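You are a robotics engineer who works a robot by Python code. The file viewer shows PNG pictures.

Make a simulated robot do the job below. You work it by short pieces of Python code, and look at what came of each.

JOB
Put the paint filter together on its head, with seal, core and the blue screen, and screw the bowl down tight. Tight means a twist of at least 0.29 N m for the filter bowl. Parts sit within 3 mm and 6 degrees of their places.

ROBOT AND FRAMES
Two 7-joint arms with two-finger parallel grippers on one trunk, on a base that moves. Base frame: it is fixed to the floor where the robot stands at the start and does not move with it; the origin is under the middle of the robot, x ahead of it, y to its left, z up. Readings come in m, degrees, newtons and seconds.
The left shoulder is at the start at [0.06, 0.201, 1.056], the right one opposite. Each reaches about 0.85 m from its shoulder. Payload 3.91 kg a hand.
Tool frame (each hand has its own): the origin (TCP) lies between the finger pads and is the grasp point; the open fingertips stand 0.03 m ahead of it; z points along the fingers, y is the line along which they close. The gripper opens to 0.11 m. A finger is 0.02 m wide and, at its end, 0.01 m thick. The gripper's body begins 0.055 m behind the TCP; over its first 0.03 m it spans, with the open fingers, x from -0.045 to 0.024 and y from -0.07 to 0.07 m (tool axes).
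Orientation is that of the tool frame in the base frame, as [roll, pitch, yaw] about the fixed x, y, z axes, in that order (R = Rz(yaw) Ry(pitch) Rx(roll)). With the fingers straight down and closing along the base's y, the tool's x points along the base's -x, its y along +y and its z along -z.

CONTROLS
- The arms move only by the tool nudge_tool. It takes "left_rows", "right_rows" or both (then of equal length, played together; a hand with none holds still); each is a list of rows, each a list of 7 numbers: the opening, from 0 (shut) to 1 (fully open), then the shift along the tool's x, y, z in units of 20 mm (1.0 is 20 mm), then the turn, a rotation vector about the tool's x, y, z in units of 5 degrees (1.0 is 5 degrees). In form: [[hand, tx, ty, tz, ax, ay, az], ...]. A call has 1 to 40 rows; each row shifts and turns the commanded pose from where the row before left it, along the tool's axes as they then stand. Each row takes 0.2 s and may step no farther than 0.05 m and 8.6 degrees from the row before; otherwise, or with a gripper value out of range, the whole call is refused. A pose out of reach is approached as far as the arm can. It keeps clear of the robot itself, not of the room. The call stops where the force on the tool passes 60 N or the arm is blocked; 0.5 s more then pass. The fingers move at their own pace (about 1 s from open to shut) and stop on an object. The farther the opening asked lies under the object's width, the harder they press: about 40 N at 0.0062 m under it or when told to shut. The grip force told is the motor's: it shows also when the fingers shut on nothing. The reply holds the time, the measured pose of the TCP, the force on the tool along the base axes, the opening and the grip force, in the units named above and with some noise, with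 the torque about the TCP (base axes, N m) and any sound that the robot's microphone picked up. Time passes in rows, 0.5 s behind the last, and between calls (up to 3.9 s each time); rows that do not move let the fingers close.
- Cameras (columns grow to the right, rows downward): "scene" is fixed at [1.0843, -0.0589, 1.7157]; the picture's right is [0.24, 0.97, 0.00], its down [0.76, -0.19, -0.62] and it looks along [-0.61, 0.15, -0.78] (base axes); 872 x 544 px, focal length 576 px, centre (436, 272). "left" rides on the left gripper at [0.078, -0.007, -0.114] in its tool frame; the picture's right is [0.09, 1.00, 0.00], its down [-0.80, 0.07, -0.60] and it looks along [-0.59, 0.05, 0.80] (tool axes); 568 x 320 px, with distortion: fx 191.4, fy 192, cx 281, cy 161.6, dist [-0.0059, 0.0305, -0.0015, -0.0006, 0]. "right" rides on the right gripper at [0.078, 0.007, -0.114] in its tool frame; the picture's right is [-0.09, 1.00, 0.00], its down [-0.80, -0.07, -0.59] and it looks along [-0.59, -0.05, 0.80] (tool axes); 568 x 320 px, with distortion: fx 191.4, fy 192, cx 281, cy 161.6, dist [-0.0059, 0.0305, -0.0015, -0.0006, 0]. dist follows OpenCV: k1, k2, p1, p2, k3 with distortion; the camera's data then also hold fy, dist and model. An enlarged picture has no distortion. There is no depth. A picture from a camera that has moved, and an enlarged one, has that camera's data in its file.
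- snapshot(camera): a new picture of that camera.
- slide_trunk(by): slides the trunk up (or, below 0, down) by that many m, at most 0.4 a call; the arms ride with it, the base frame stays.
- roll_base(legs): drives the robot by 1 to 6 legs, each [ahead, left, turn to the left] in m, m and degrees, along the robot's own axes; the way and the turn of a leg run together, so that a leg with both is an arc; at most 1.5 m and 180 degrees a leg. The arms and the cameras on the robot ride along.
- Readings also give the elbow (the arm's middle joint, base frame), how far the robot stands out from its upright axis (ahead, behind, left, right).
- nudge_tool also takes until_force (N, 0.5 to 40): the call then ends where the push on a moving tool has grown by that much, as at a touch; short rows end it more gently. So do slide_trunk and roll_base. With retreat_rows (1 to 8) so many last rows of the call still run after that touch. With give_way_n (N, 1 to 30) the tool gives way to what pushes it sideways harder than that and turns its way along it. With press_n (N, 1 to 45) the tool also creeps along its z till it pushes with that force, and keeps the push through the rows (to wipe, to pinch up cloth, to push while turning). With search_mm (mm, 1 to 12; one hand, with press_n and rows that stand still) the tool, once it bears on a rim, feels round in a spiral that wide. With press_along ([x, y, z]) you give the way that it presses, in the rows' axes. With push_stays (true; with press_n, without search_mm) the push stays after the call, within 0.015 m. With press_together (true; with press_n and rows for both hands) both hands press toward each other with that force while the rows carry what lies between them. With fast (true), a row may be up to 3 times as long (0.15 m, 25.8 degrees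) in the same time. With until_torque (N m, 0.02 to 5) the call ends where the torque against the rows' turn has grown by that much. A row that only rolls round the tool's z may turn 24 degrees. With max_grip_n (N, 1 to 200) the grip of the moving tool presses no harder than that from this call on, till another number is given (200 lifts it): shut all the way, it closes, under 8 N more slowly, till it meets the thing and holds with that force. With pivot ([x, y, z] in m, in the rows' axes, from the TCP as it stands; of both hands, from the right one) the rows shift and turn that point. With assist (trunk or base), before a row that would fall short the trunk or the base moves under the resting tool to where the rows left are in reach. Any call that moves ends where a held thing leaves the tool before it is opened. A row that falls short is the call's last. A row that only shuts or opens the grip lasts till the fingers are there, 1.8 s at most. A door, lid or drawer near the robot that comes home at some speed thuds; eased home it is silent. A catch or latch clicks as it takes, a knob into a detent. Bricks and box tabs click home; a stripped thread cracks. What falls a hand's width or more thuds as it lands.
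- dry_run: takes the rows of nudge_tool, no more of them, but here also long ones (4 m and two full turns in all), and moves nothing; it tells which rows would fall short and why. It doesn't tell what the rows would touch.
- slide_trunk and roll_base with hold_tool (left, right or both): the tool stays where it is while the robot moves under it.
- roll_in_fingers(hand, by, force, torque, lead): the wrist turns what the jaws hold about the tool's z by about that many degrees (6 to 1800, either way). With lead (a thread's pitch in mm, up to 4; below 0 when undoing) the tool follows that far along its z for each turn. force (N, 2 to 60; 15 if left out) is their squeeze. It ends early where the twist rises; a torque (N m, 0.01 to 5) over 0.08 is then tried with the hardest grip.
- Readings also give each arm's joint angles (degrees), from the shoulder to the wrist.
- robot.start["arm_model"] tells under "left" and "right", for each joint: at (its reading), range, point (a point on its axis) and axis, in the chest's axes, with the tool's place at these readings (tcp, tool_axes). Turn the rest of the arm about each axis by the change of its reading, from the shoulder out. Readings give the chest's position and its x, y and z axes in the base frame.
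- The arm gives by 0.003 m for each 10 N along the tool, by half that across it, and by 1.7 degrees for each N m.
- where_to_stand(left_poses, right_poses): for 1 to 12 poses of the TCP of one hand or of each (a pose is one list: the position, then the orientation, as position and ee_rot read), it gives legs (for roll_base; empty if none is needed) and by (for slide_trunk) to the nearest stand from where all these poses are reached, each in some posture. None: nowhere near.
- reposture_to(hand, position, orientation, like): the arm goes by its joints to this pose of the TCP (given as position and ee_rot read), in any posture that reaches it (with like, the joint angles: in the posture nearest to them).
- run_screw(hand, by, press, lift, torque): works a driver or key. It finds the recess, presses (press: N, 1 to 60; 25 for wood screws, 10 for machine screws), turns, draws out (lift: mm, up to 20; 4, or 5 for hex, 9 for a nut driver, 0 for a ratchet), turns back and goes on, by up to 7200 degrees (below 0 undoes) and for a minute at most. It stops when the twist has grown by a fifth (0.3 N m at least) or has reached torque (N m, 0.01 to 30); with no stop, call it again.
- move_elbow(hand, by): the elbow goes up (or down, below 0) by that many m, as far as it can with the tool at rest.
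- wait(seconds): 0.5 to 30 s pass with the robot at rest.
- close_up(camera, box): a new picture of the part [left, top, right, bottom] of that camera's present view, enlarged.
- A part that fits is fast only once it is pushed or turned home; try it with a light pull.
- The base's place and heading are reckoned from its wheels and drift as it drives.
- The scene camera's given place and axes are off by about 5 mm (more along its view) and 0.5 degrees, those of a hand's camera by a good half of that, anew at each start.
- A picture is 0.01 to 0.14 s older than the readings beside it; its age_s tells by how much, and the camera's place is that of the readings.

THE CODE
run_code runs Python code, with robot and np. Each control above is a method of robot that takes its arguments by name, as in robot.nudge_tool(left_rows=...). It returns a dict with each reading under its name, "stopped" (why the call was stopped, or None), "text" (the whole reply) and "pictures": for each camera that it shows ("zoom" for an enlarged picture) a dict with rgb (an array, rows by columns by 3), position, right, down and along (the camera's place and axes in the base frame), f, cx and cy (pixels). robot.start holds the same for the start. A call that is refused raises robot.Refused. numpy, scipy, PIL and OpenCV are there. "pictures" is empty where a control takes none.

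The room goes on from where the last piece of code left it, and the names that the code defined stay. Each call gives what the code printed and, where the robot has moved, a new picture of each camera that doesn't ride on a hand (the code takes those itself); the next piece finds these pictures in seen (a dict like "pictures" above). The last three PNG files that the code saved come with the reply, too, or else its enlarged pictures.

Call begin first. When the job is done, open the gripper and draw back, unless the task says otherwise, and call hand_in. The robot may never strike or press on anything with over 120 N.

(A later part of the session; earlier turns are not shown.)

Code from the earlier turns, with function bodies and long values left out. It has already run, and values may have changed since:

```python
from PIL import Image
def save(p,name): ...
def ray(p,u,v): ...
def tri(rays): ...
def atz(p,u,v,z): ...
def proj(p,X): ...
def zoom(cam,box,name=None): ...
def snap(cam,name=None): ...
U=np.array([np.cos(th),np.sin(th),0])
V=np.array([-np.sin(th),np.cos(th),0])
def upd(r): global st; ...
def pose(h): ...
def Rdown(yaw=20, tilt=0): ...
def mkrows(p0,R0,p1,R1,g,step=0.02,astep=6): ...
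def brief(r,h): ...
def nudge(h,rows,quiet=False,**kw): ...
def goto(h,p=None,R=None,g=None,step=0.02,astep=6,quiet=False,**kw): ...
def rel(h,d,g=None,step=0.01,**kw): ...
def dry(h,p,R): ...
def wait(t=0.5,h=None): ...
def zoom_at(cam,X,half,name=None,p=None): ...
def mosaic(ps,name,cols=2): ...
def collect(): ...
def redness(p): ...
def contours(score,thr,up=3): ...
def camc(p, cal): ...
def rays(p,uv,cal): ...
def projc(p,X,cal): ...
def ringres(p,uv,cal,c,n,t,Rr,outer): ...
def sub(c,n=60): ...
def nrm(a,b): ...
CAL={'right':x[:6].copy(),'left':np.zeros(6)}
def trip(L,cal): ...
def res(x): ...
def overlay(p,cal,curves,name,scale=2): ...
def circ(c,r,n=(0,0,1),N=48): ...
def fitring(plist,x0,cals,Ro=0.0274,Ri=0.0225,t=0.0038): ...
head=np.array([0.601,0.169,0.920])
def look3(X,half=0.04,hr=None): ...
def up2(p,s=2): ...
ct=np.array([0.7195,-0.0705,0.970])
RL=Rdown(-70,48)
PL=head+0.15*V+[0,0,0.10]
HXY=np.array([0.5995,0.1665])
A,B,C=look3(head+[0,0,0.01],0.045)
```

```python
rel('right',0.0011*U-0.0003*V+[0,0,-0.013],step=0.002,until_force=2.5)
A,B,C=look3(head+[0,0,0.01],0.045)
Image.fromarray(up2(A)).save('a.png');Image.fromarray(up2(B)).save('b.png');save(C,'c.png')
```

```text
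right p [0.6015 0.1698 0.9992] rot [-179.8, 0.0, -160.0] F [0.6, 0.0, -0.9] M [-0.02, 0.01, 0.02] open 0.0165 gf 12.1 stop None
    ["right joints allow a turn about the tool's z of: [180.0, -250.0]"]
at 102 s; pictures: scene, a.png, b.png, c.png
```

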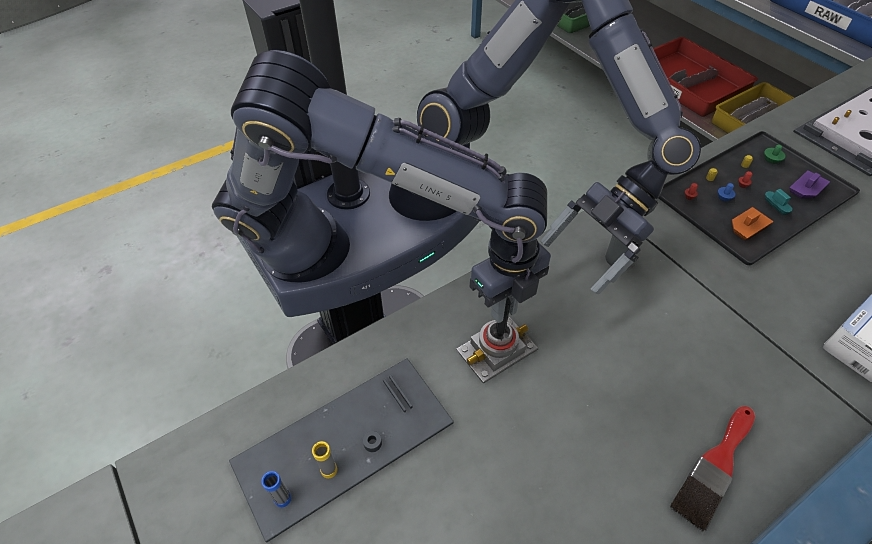

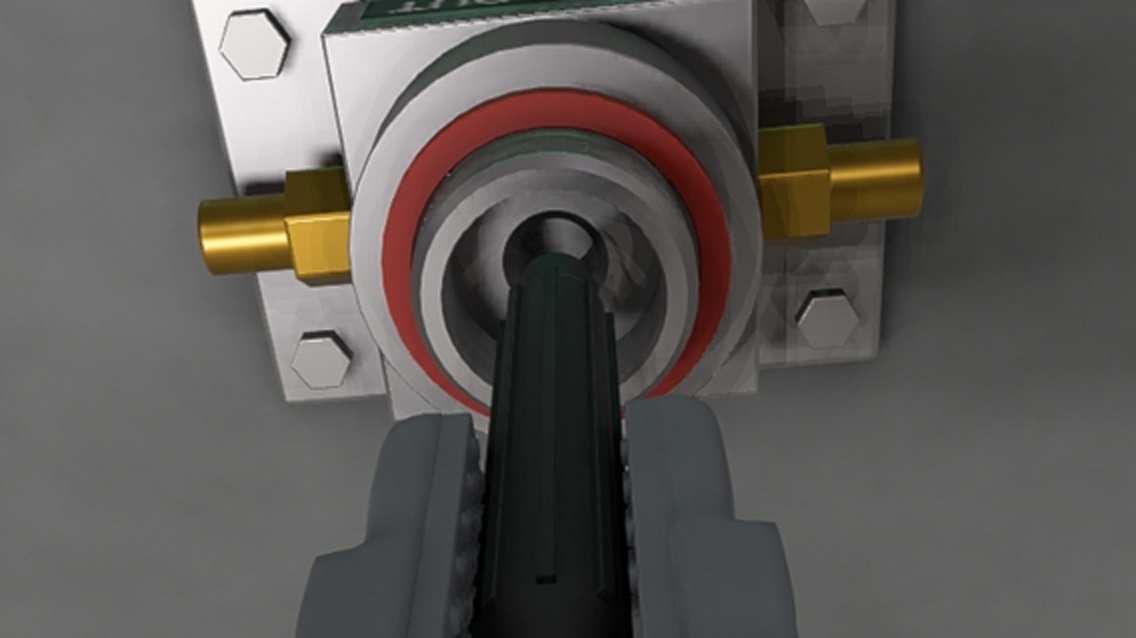

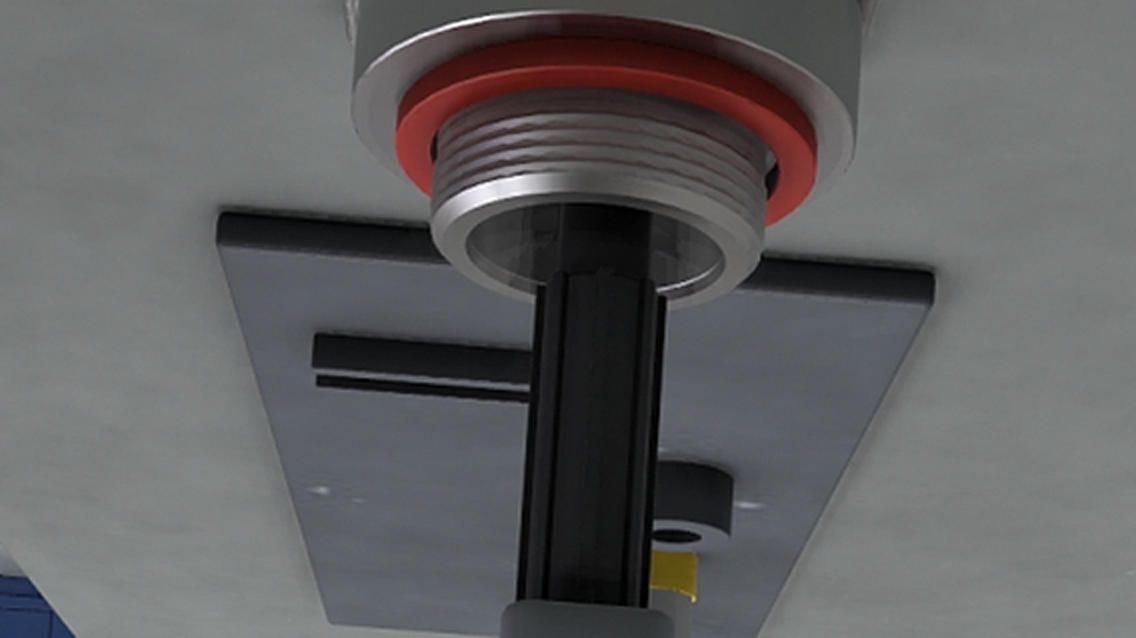

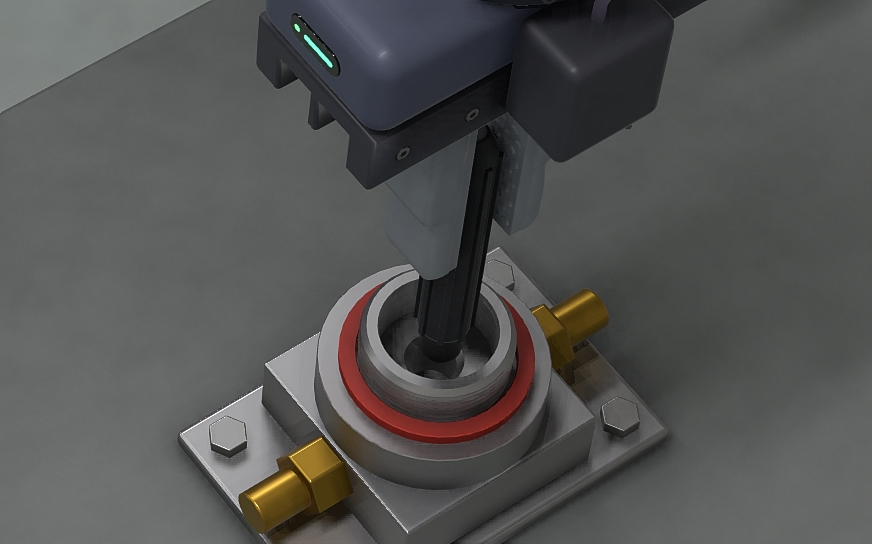

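```python
rel('right',-0.0008*U-0.0002*V+[0,0,-0.002],step=0.001,until_force=2.5)
r=rel('right',[0,0,-0.02],step=0.001,until_force=3)
A,B,C=look3(head+[0,0,0.01],0.045)
Image.fromarray(up2(A)).save('a.png');Image.fromarray(up2(B)).save('b.png');save(C,'c.png')
```

```text
right p [0.6013 0.1674 0.9988] rot [-179.9, 0.0, -160.0] F [1.1, 1.2, -0.5] M [0.0, -0.02, 0.0] open 0.0165 gf 12.2 stop None
    ["right joints allow a turn about the tool's z of: [180.0, -250.0]"]
right p [0.6012 0.1676 0.98  ] rot [-179.8, -0.1, -160.0] F [0.7, 0.7, 0.3] M [0.04, 0.01, 0.01] open 0.0165 gf 12.1 stop stopped in row 21 (right hand): the force on the tool changed by as much as was asked; the commanded pose now lies on the row's line, as far along as the tool got
    ["right joints allow a turn about the tool's z of: [180.0, -250.0]", "stopped in row 21 (right hand): the force on the tool changed by as much as was asked; the commanded pose now lies on the row's line, as far along as the tool got"]
at 108 s; pictures: scene, a.png, b.png, c.png
```

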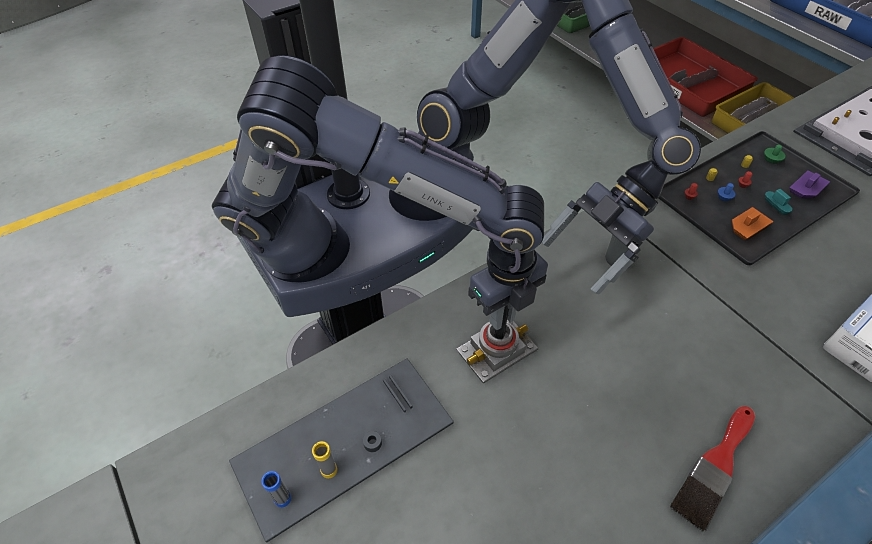

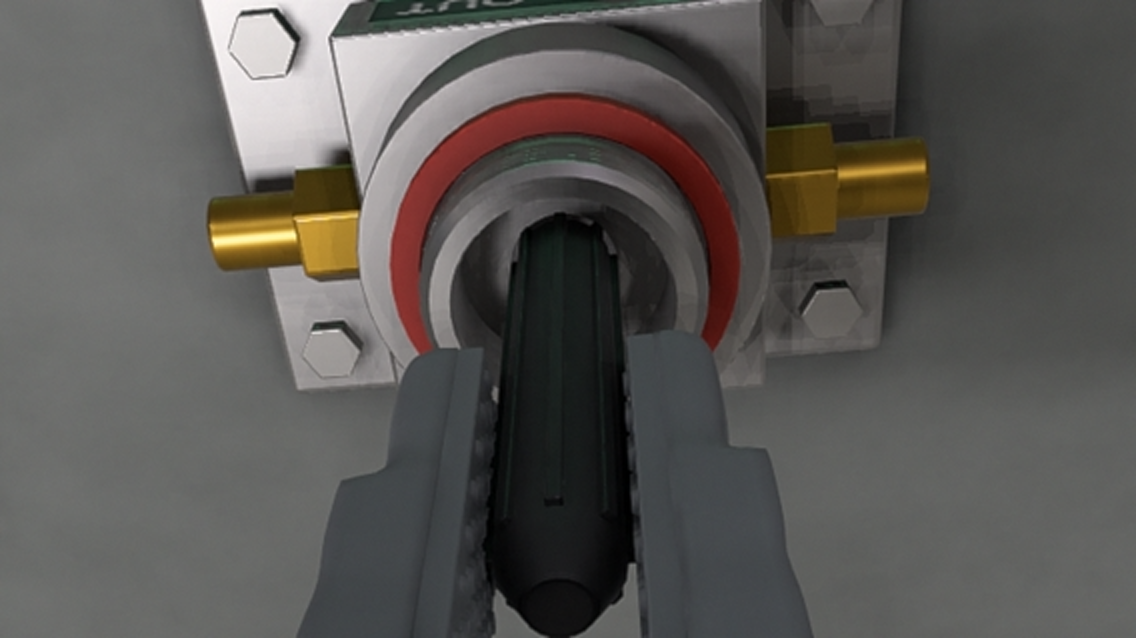

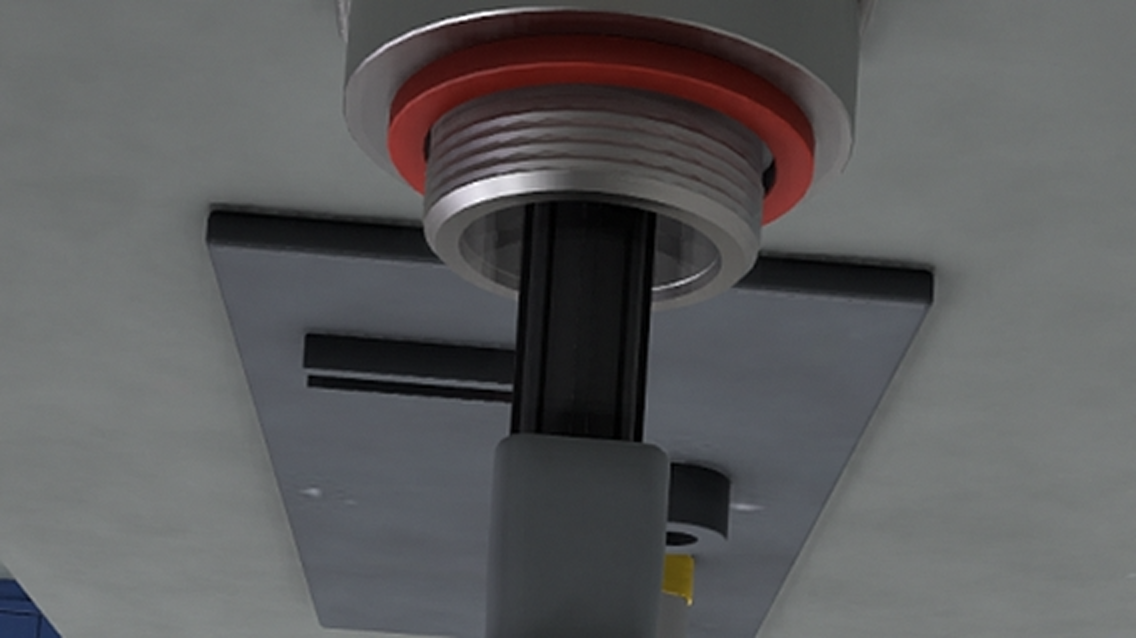

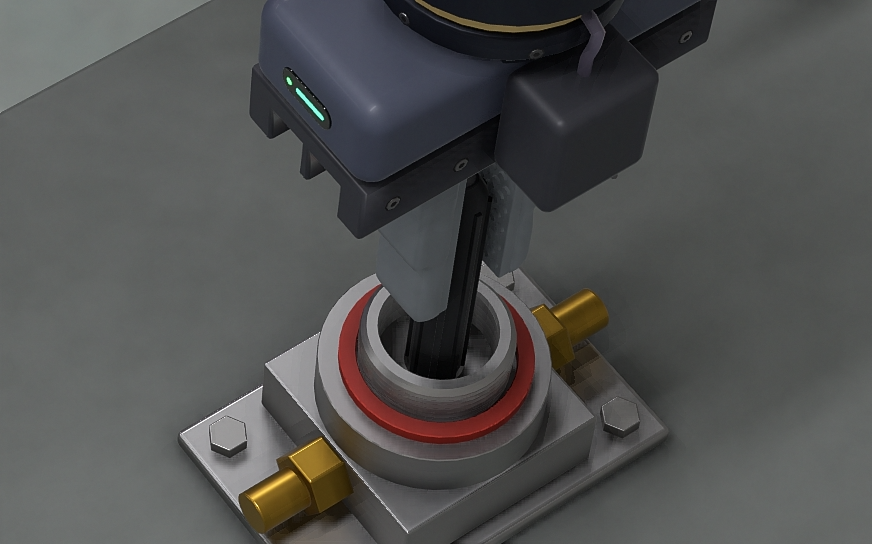

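```python
r=nudge('right',[[0,0,0,0.025,0,0,0]]*8,until_force=8)
wait(0.5,'right')
```

```text
right p [0.6019 0.1688 0.9787] rot [-179.9, -0.1, -159.9] F [0.7, 0.5, 0.0] M [-0.01, 0.0, -0.04] open 0.0165 gf 11.6 stop stopped in row 8 (right hand): the force on the tool changed by as much as was asked; the commanded pose now lies on the row's line, as far along as the tool got
    ["right joints allow a turn about the tool's z of: [180.0, -250.0]", "stopped in row 8 (right hand): the force on the tool changed by as much as was asked; the commanded pose now lies on the row's line, as far along as the tool got"]
right p [0.6018 0.1688 0.9789] rot [-179.9, -0.1, -159.9] F [0.3, -0.4, -0.4] M [-0.02, 0.01, 0.0] open 0.0165 gf 12.2 stop None
at 111 s; pictures: scene
```

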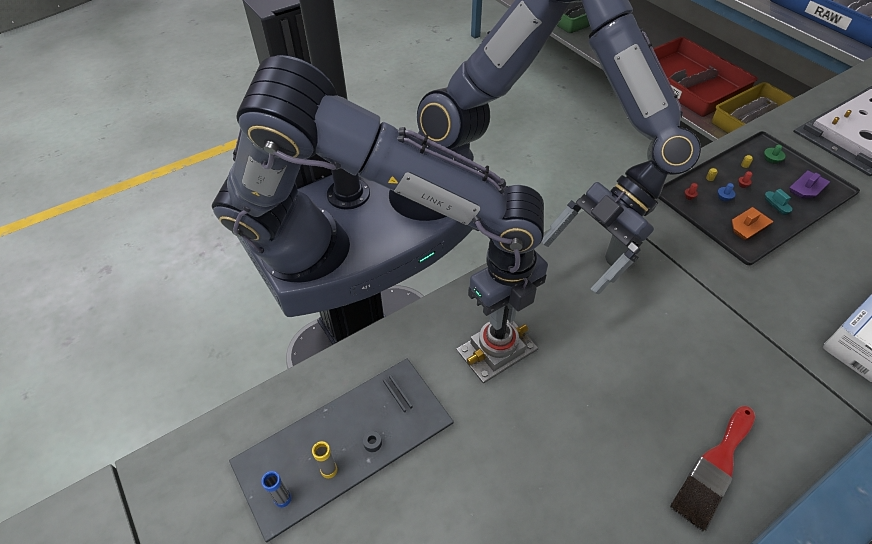

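```python
nudge('right',[[0.36,0,0,0,0,0,0]]*4)
rel('right',[0,0,0.07],step=0.01)
wait(0.5)
X=head+[0,0,0.03]
A=zoom_at('right',X,0.05);B=zoom_at('left',X,0.062);C=zoom_at('scene',X,0.055)
COREV=(A,B,C)
Image.fromarray(up2(A)).save('a.png');Image.fromarray(up2(B)).save('b.png');save(C,'c.png')
```

```text
right p [0.6006 0.1674 0.9794] rot [-179.9, -0.1, -159.9] F [1.0, -0.5, 1.2] M [-0.01, 0.02, 0.0] open 0.0392 gf 0.0 stop None
    ["right joints allow a turn about the tool's z of: [180.0, -250.0]"]
right p [0.6014 0.1684 1.0497] rot [-179.9, -0.1, -159.9] F [0.5, 0.5, -0.6] M [0.02, 0.02, 0.0] open 0.0392 gf 0.1 stop None
    ["right joints allow a turn about the tool's z of: [180.0, -240.0]"]
at 116 s; pictures: scene, a.png, b.png, c.png
```

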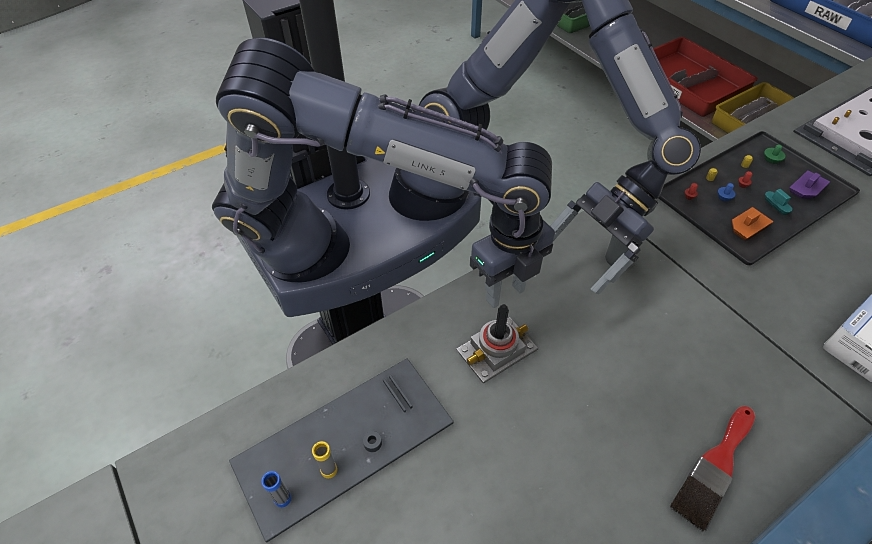

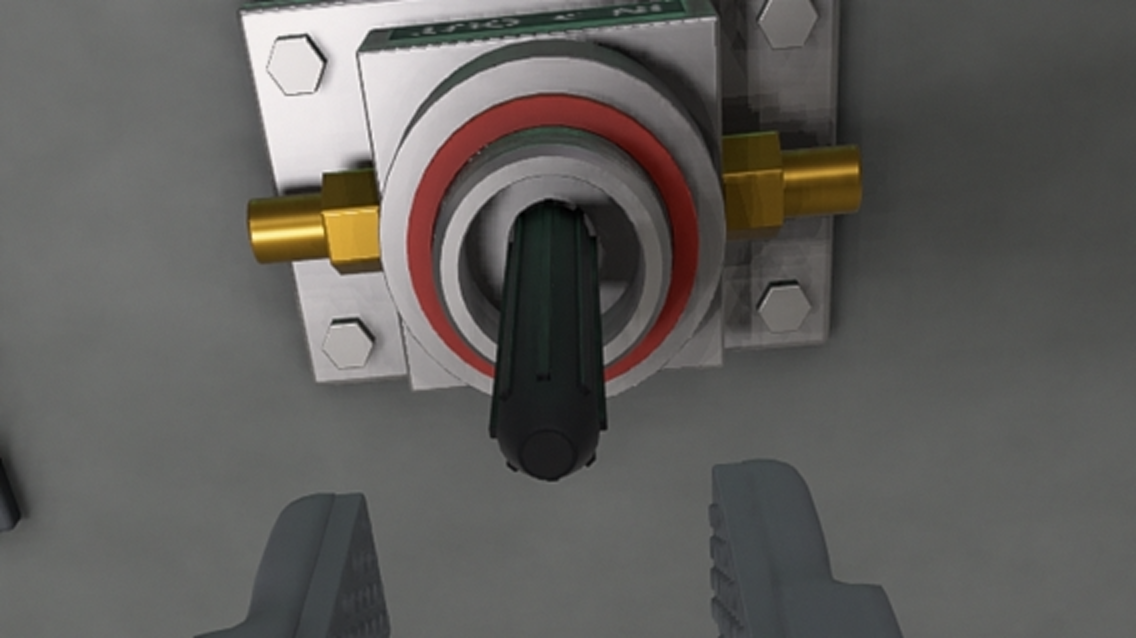

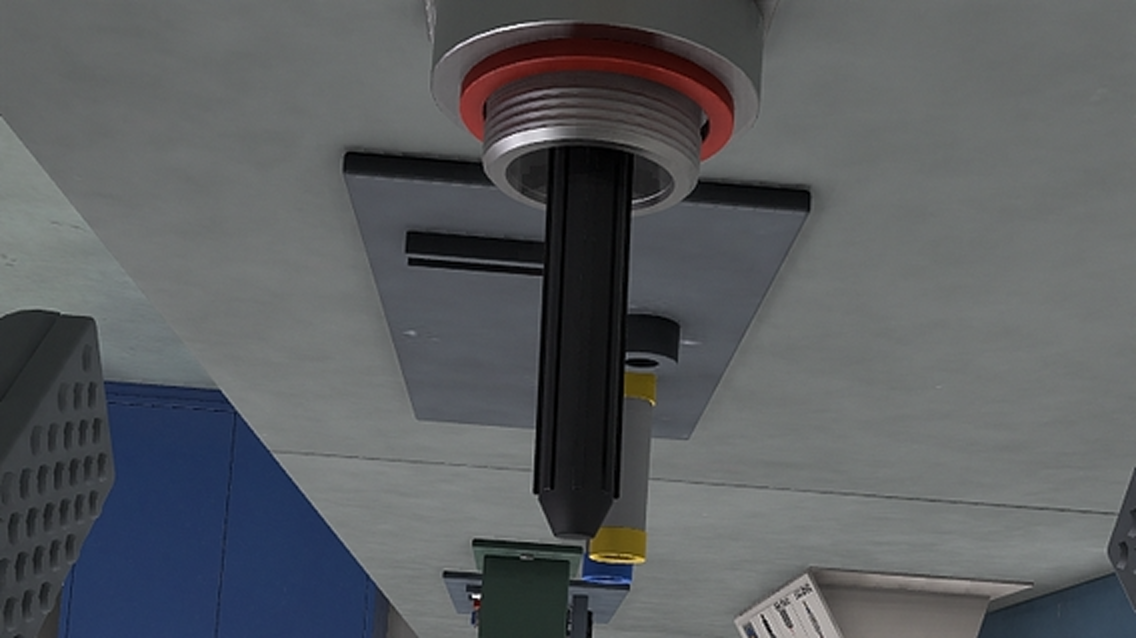

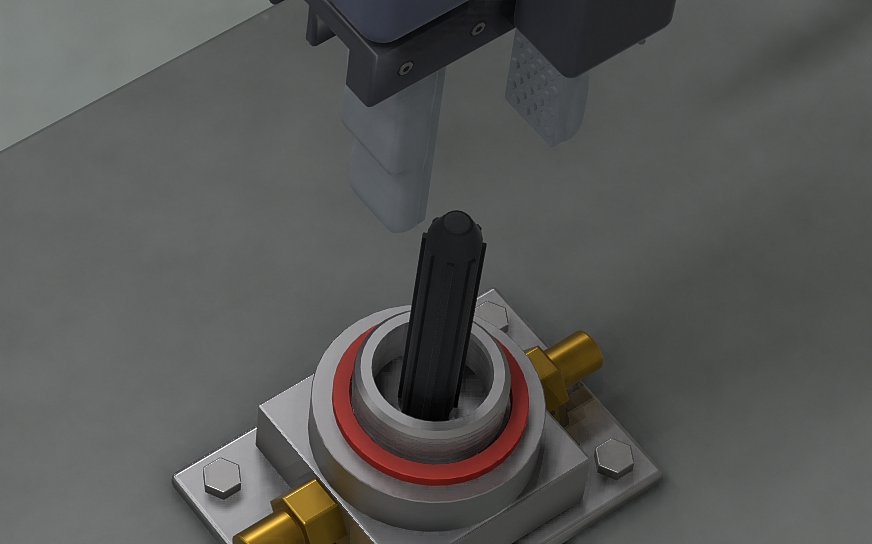

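```python
def r1(p,uv,cal=None):
    o,d=rays(p,uv,cal);return o,d[0]
h2=lambda u,v:((u+0.5)/2-0.5,(v+0.5)/2-0.5)
nk=tri([r1(A,h2(550,268),CAL['right']),r1(B,h2(590,177)),r1(C,(434,366))]);tp_=tri([r1(A,h2(547,455),CAL['right']),r1(B,h2(574,535)),r1(C,(457,222))])
print(nk,tp_,tp_[0]-nk[0])
bt=np.array([0.7695,-0.2140,0.946])
goto('right',[0.60,0.168,1.07],Rdown(20),g=0.45,quiet=True)
goto('right',bt+[0,0,0.09],Rdown(20),quiet=True)
goto('right',bt+[0,0,0.04],Rdown(20),step=0.01,until_force=3)
wait(0.5)
A=zoom_at('right',bt-[0,0,0.03],0.045);B=zoom_at('left',bt-[0,0,0.01],0.05);C=zoom_at('scene',bt-[0,0,0.02],0.05)
Image.fromarray(up2(A)).save('a.png');Image.fromarray(up2(B)).save('b.png');save(C,'c.png')
```

```text
(array([0.6045, 0.1675, 0.9167]), [0.0023, 0.0026, 0.0034]) (array([0.6069, 0.1675, 0.9895]), [0.002, 0.0031, 0.0036]) [ 0.0024 -0.      0.0728]
right p [ 0.7695 -0.2141  0.9862] rot [179.9, -0.1, -160.0] F [-0.1, -0.7, -0.3] M [-0.02, -0.02, 0.0] open 0.0495 gf 0.0 stop None
    ["right joints allow a turn about the tool's z of: [240.0, -180.0]"]
at 125 s; pictures: scene, a.png, b.png, c.png
```

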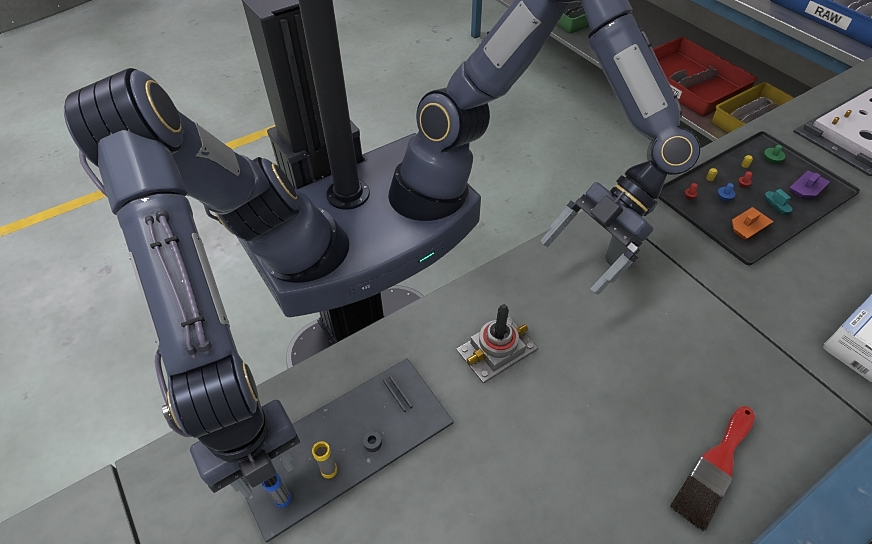

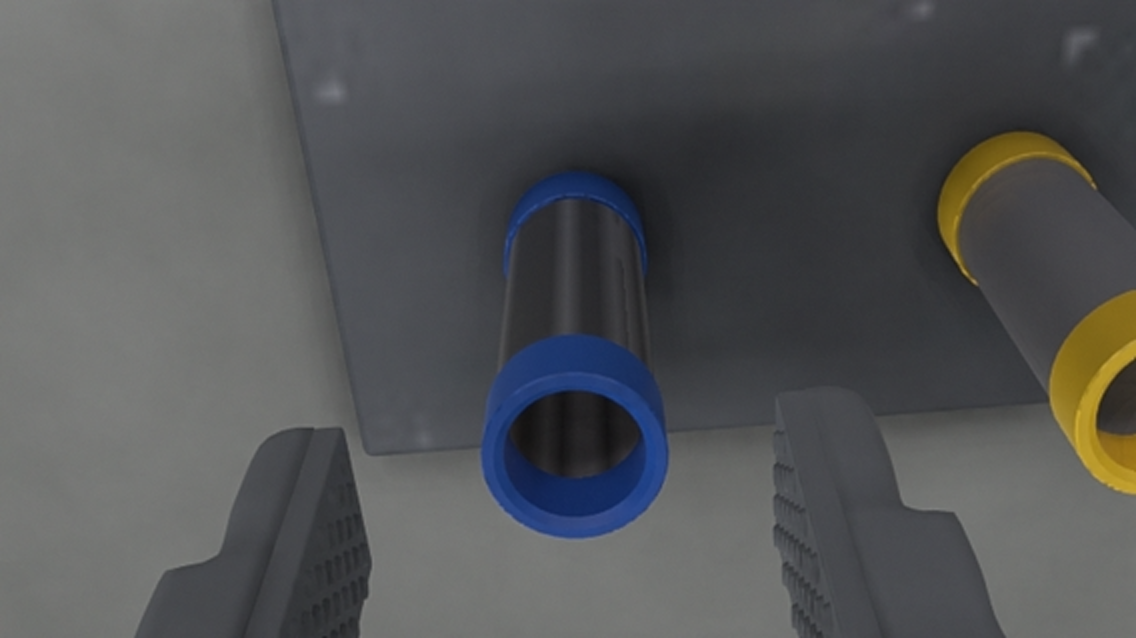

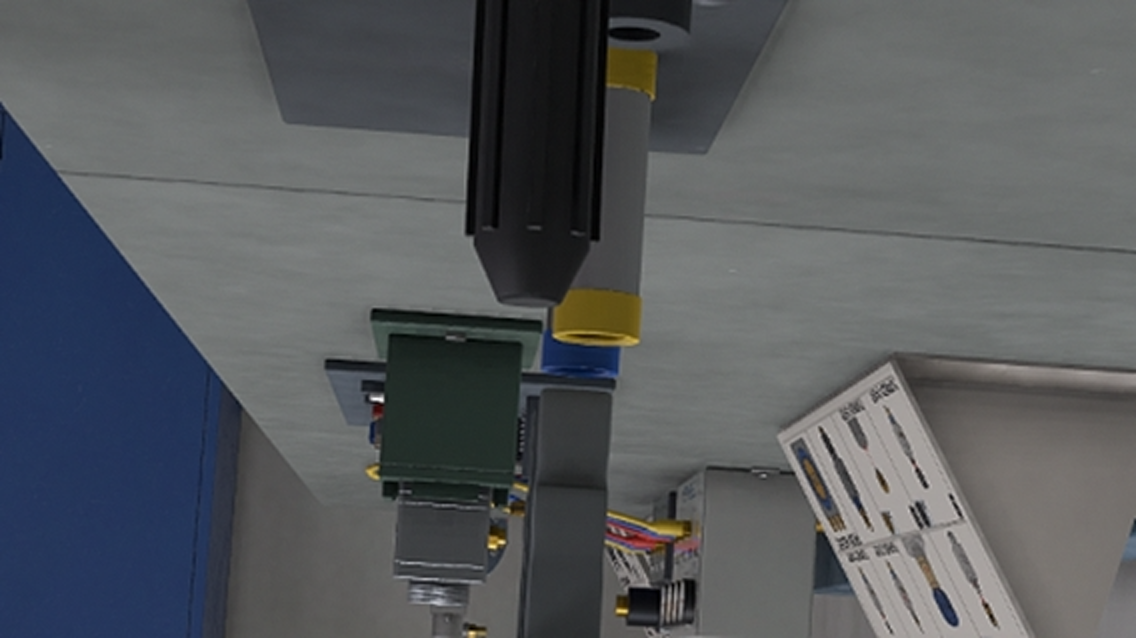

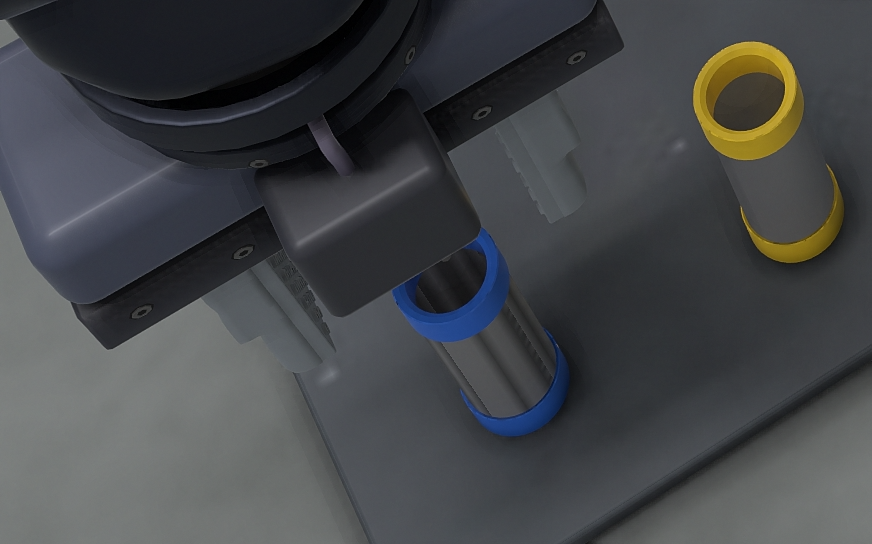

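```python
goto('right',pose('right')[0]+0.003*U+0.001*V+[0,0,-0.046],Rdown(20),step=0.005,until_force=3)
wait(0.5,'right')
A=zoom_at('right',bt-[0,0,0.03],0.045);B=zoom_at('left',bt-[0,0,0.01],0.05);C=zoom_at('scene',bt-[0,0,0.02],0.05)
Image.fromarray(up2(A)).save('a.png');Image.fromarray(up2(B)).save('b.png');save(C,'c.png')
```

```text
right p [ 0.771  -0.2116  0.9403] rot [-180.0, -0.2, -159.6] F [-0.1, 0.3, 0.0] M [-0.03, -0.01, -0.01] open 0.0495 gf 0.1 stop None
    ["right joints allow a turn about the tool's z of: [240.0, -180.0]"]
right p [ 0.771  -0.2115  0.9405] rot [-180.0, -0.2, -159.6] F [0.1, 0.2, 0.1] M [-0.05, -0.01, -0.02] open 0.0495 gf 0.0 stop None
at 128 s; pictures: scene, a.png, b.png, c.png
```

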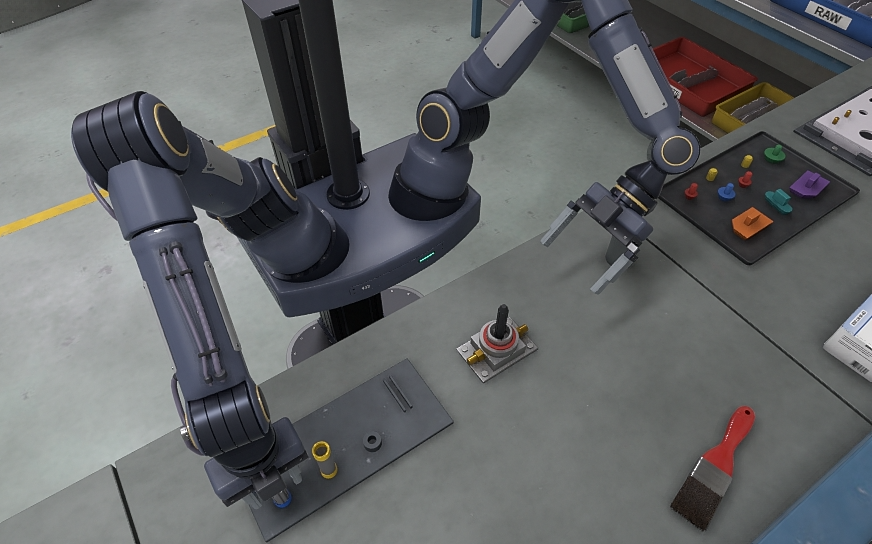

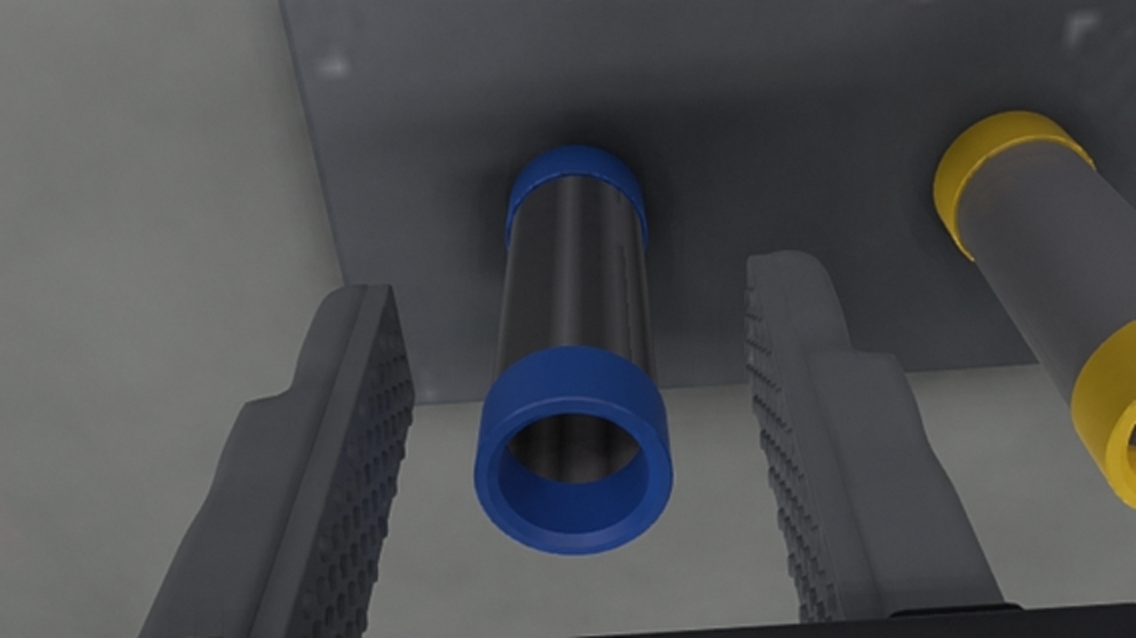

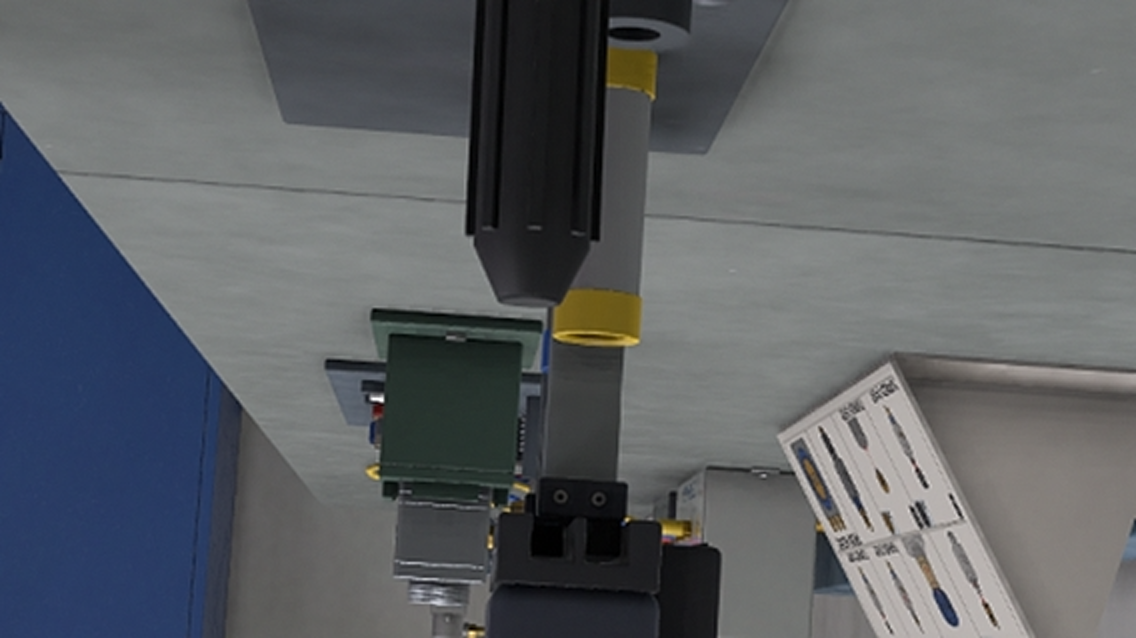

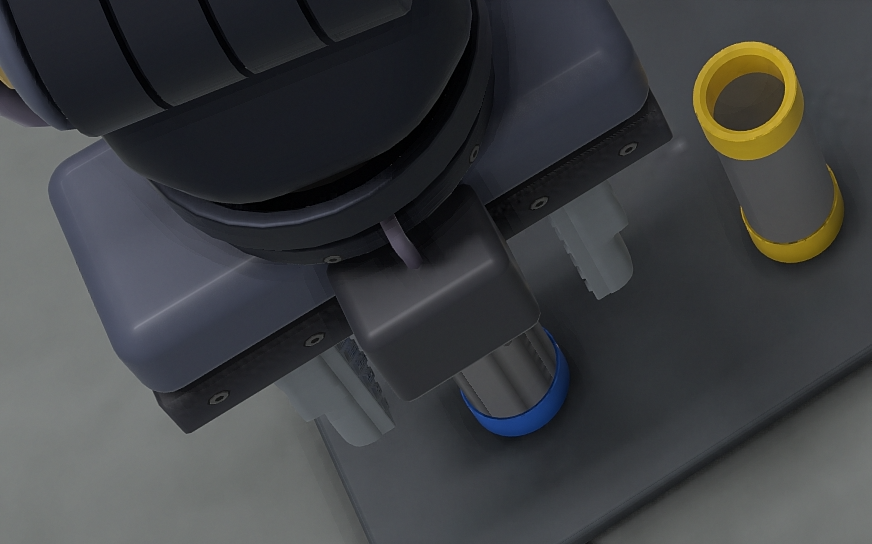

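```python
nudge('right',[[0.0,0,0,0,0,0,0]]*6,max_grip_n=7)
wait(0.5,'right')
SCR_GRASP=pose('right')[0].copy()
rel('right',[0,0,0.03],step=0.005,until_force=5)
wait(0.5,'right')
A=zoom_at('right',bt-[0,0,0.0],0.045);C=zoom_at('scene',bt-[0,0,0.02],0.05)
Image.fromarray(up2(A)).save('a.png');save(C,'c.png')
```

```text
right p [ 0.7717 -0.2118  0.9416] rot [179.9, -0.2, -159.5] F [0.1, -0.9, 0.0] M [-0.02, 0.0, -0.02] open 0.0239 gf 8.4 stop None
    ["right joints allow a turn about the tool's z of: [240.0, -180.0]"]
right p [ 0.7717 -0.2118  0.9416] rot [179.9, -0.2, -159.5] F [0.2, -0.4, -0.4] M [0.0, -0.01, -0.01] open 0.0239 gf 8.7 stop None
right p [ 0.773  -0.2122  0.9709] rot [179.8, -0.1, -159.5] F [-0.1, 0.3, -0.3] M [-0.01, -0.05, 0.03] open 0.0239 gf 7.8 stop None
    ["right joints allow a turn about the tool's z of: [240.0, -180.0]"]
right p [ 0.7731 -0.2121  0.9708] rot [179.9, -0.2, -159.5] F [-0.3, -0.5, -1.3] M [-0.01, -0.01, 0.01] open 0.0239 gf 8.1 stop None
at 135 s; pictures: scene, a.png, c.png
```

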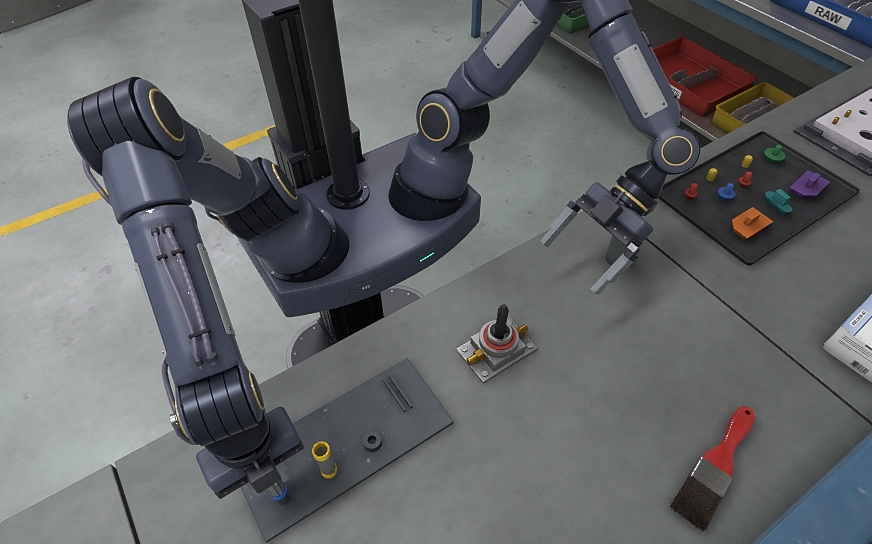

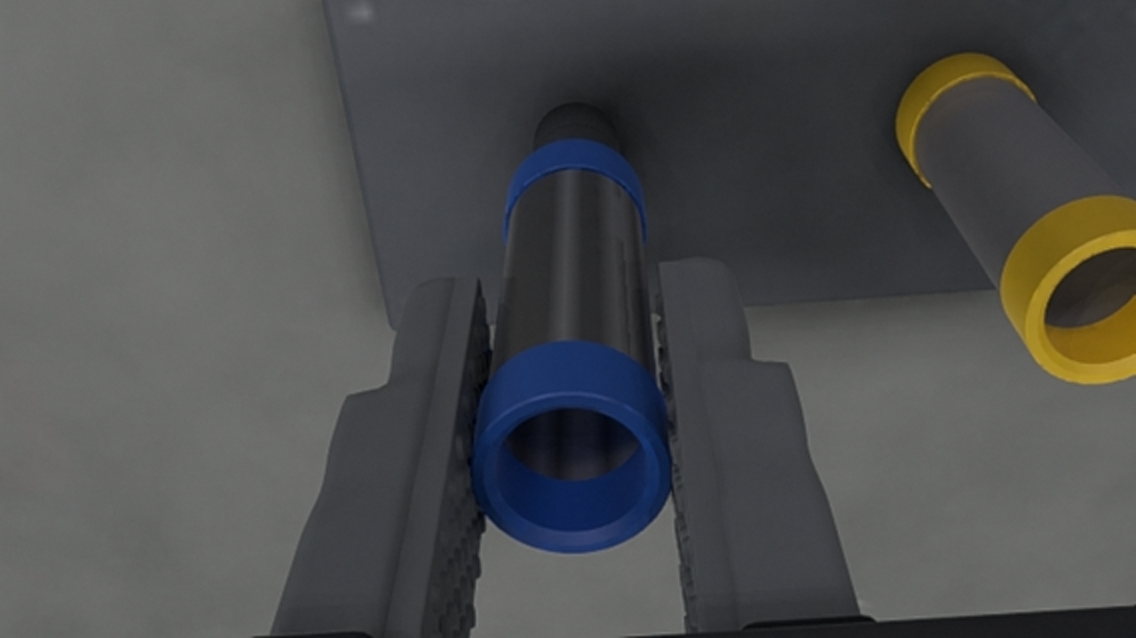

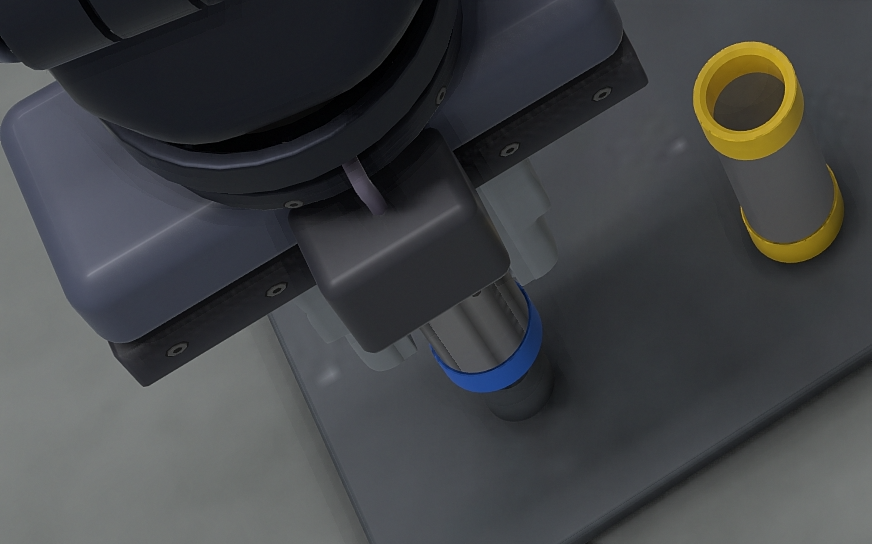

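```python
rel('right',[0,0,0.05],step=0.005,until_force=5)
goto('right',pose('right')[0]*[1,1,0]+[0,0,1.10],Rdown(20),quiet=True)
goto('right',[0.601,0.168,1.10],Rdown(20),quiet=True)
goto('right',[0.601,0.168,1.072],Rdown(20),step=0.005,until_force=2.5)
wait(0.5,'right')
X=np.array([0.601,0.168,0.995])
A=zoom_at('right',X,0.04);B=zoom_at('left',X,0.04);C=zoom_at('scene',X-[0,0,0.02],0.055)
Image.fromarray(up2(A)).save('a.png');Image.fromarray(up2(B)).save('b.png');save(C,'c.png')
```

```text
right p [ 0.7714 -0.2119  1.0214] rot [179.8, -0.1, -159.5] F [-0.1, -0.6, -0.1] M [0.01, 0.04, -0.01] open 0.0239 gf 7.9 stop None
    ["right joints allow a turn about the tool's z of: [240.0, -170.0]"]
right p [0.6021 0.1676 1.0718] rot [179.8, -0.2, -160.1] F [-0.1, 0.5, 0.2] M [-0.02, 0.05, 0.02] open 0.0239 gf 8.2 stop None
    ["right joints allow a turn about the tool's z of: [180.0, -240.0]"]
right p [0.6023 0.1677 1.0718] rot [179.8, -0.2, -160.1] F [-0.5, -0.3, -0.3] M [-0.02, -0.02, -0.01] open 0.0239 gf 7.7 stop None
at 146 s; pictures: scene, a.png, b.png, c.png
```

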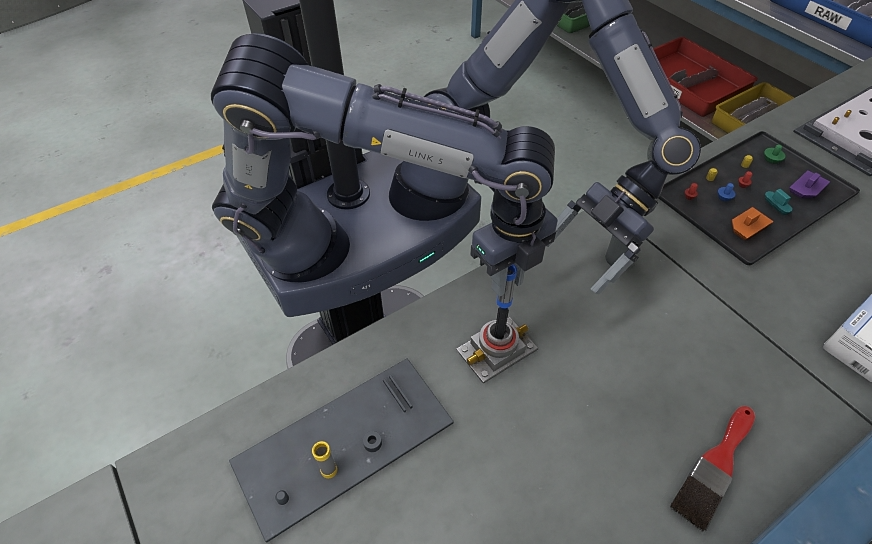

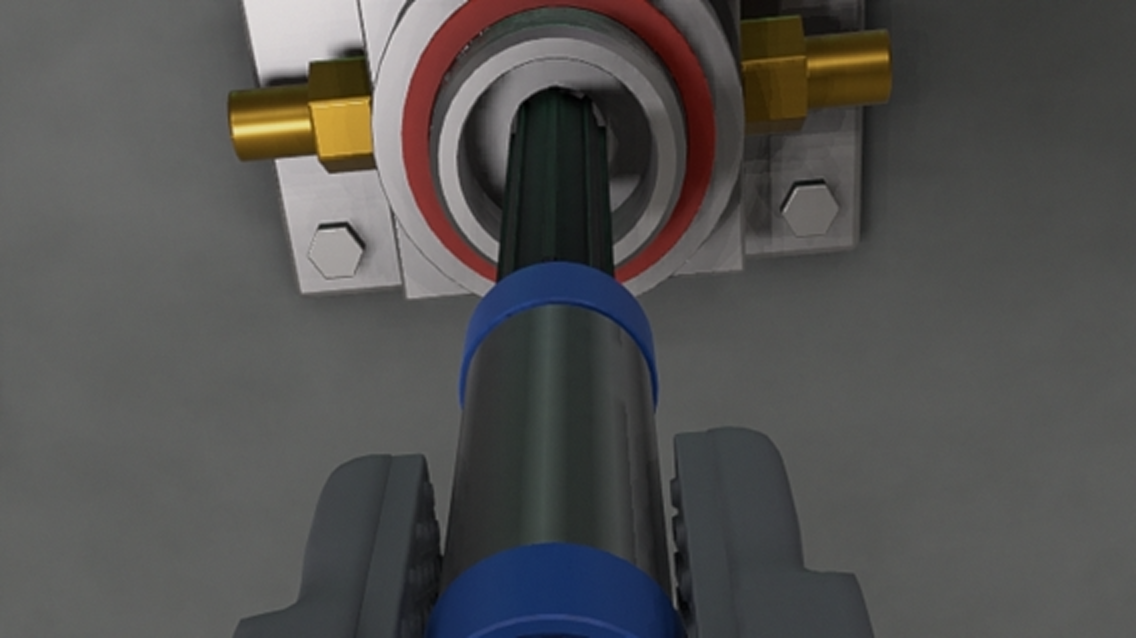

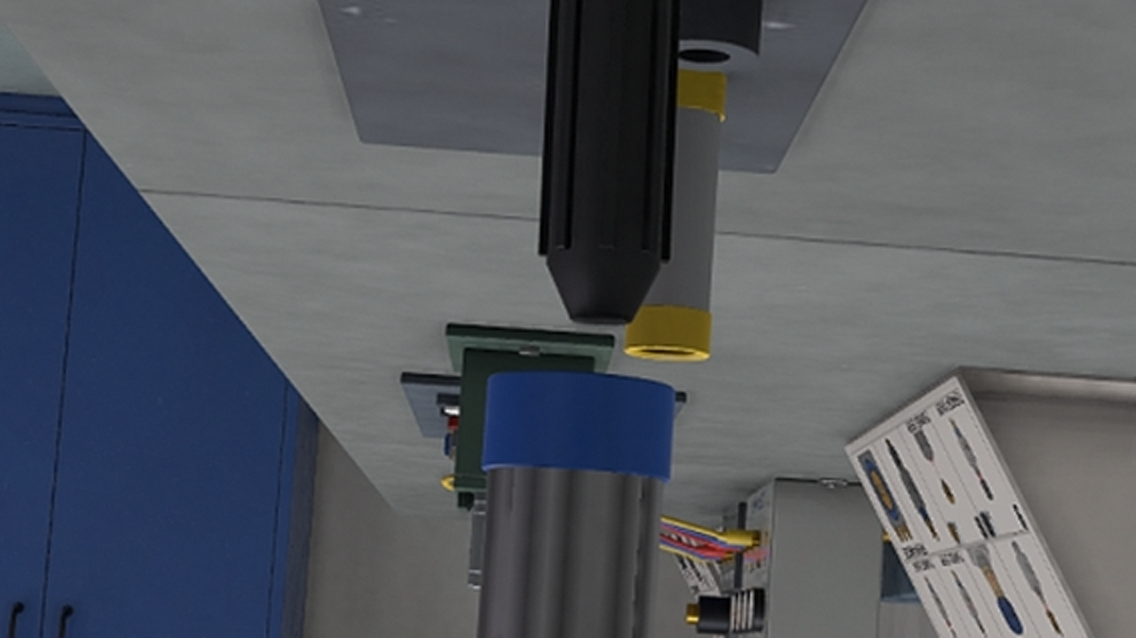

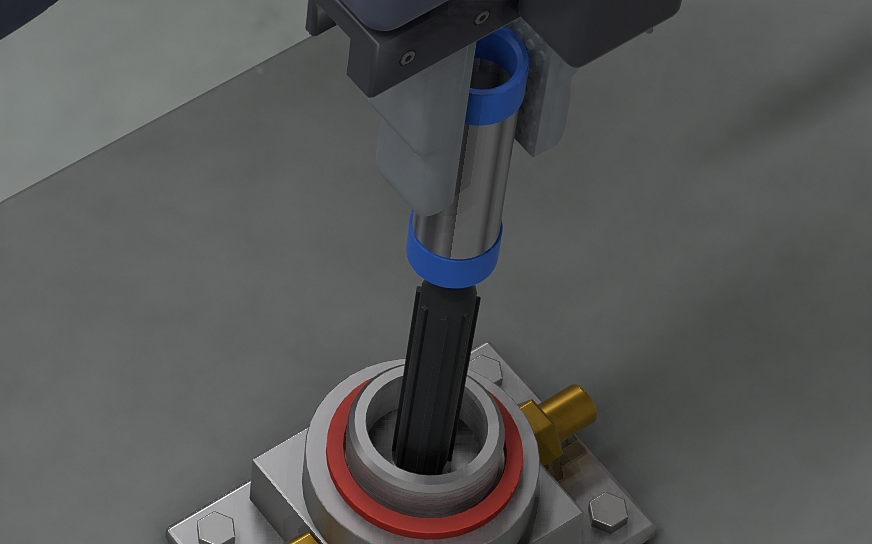

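```python
rel('right',0.0021*U-0.0005*V+[0,0,-0.001],step=0.001,quiet=True)
rel('right',[0,0,-0.011],step=0.001,until_force=2.5)
wait(0.5,'right')
A=zoom_at('right',X,0.04);B=zoom_at('left',X,0.04)
Image.fromarray(up2(A)).save('a.png');Image.fromarray(up2(B)).save('b.png')
```

```text
right p [0.6028 0.1686 1.0607] rot [179.8, -0.3, -160.1] F [0.7, -0.1, -0.9] M [0.05, -0.02, 0.03] open 0.0239 gf 8.2 stop None
    ["right joints allow a turn about the tool's z of: [180.0, -240.0]"]
right p [0.6027 0.1687 1.0607] rot [179.8, -0.2, -160.1] F [-0.2, 0.1, -0.4] M [0.01, 0.0, 0.04] open 0.0239 gf 8.2 stop None
at 150 s; pictures: scene, a.png, b.png
```

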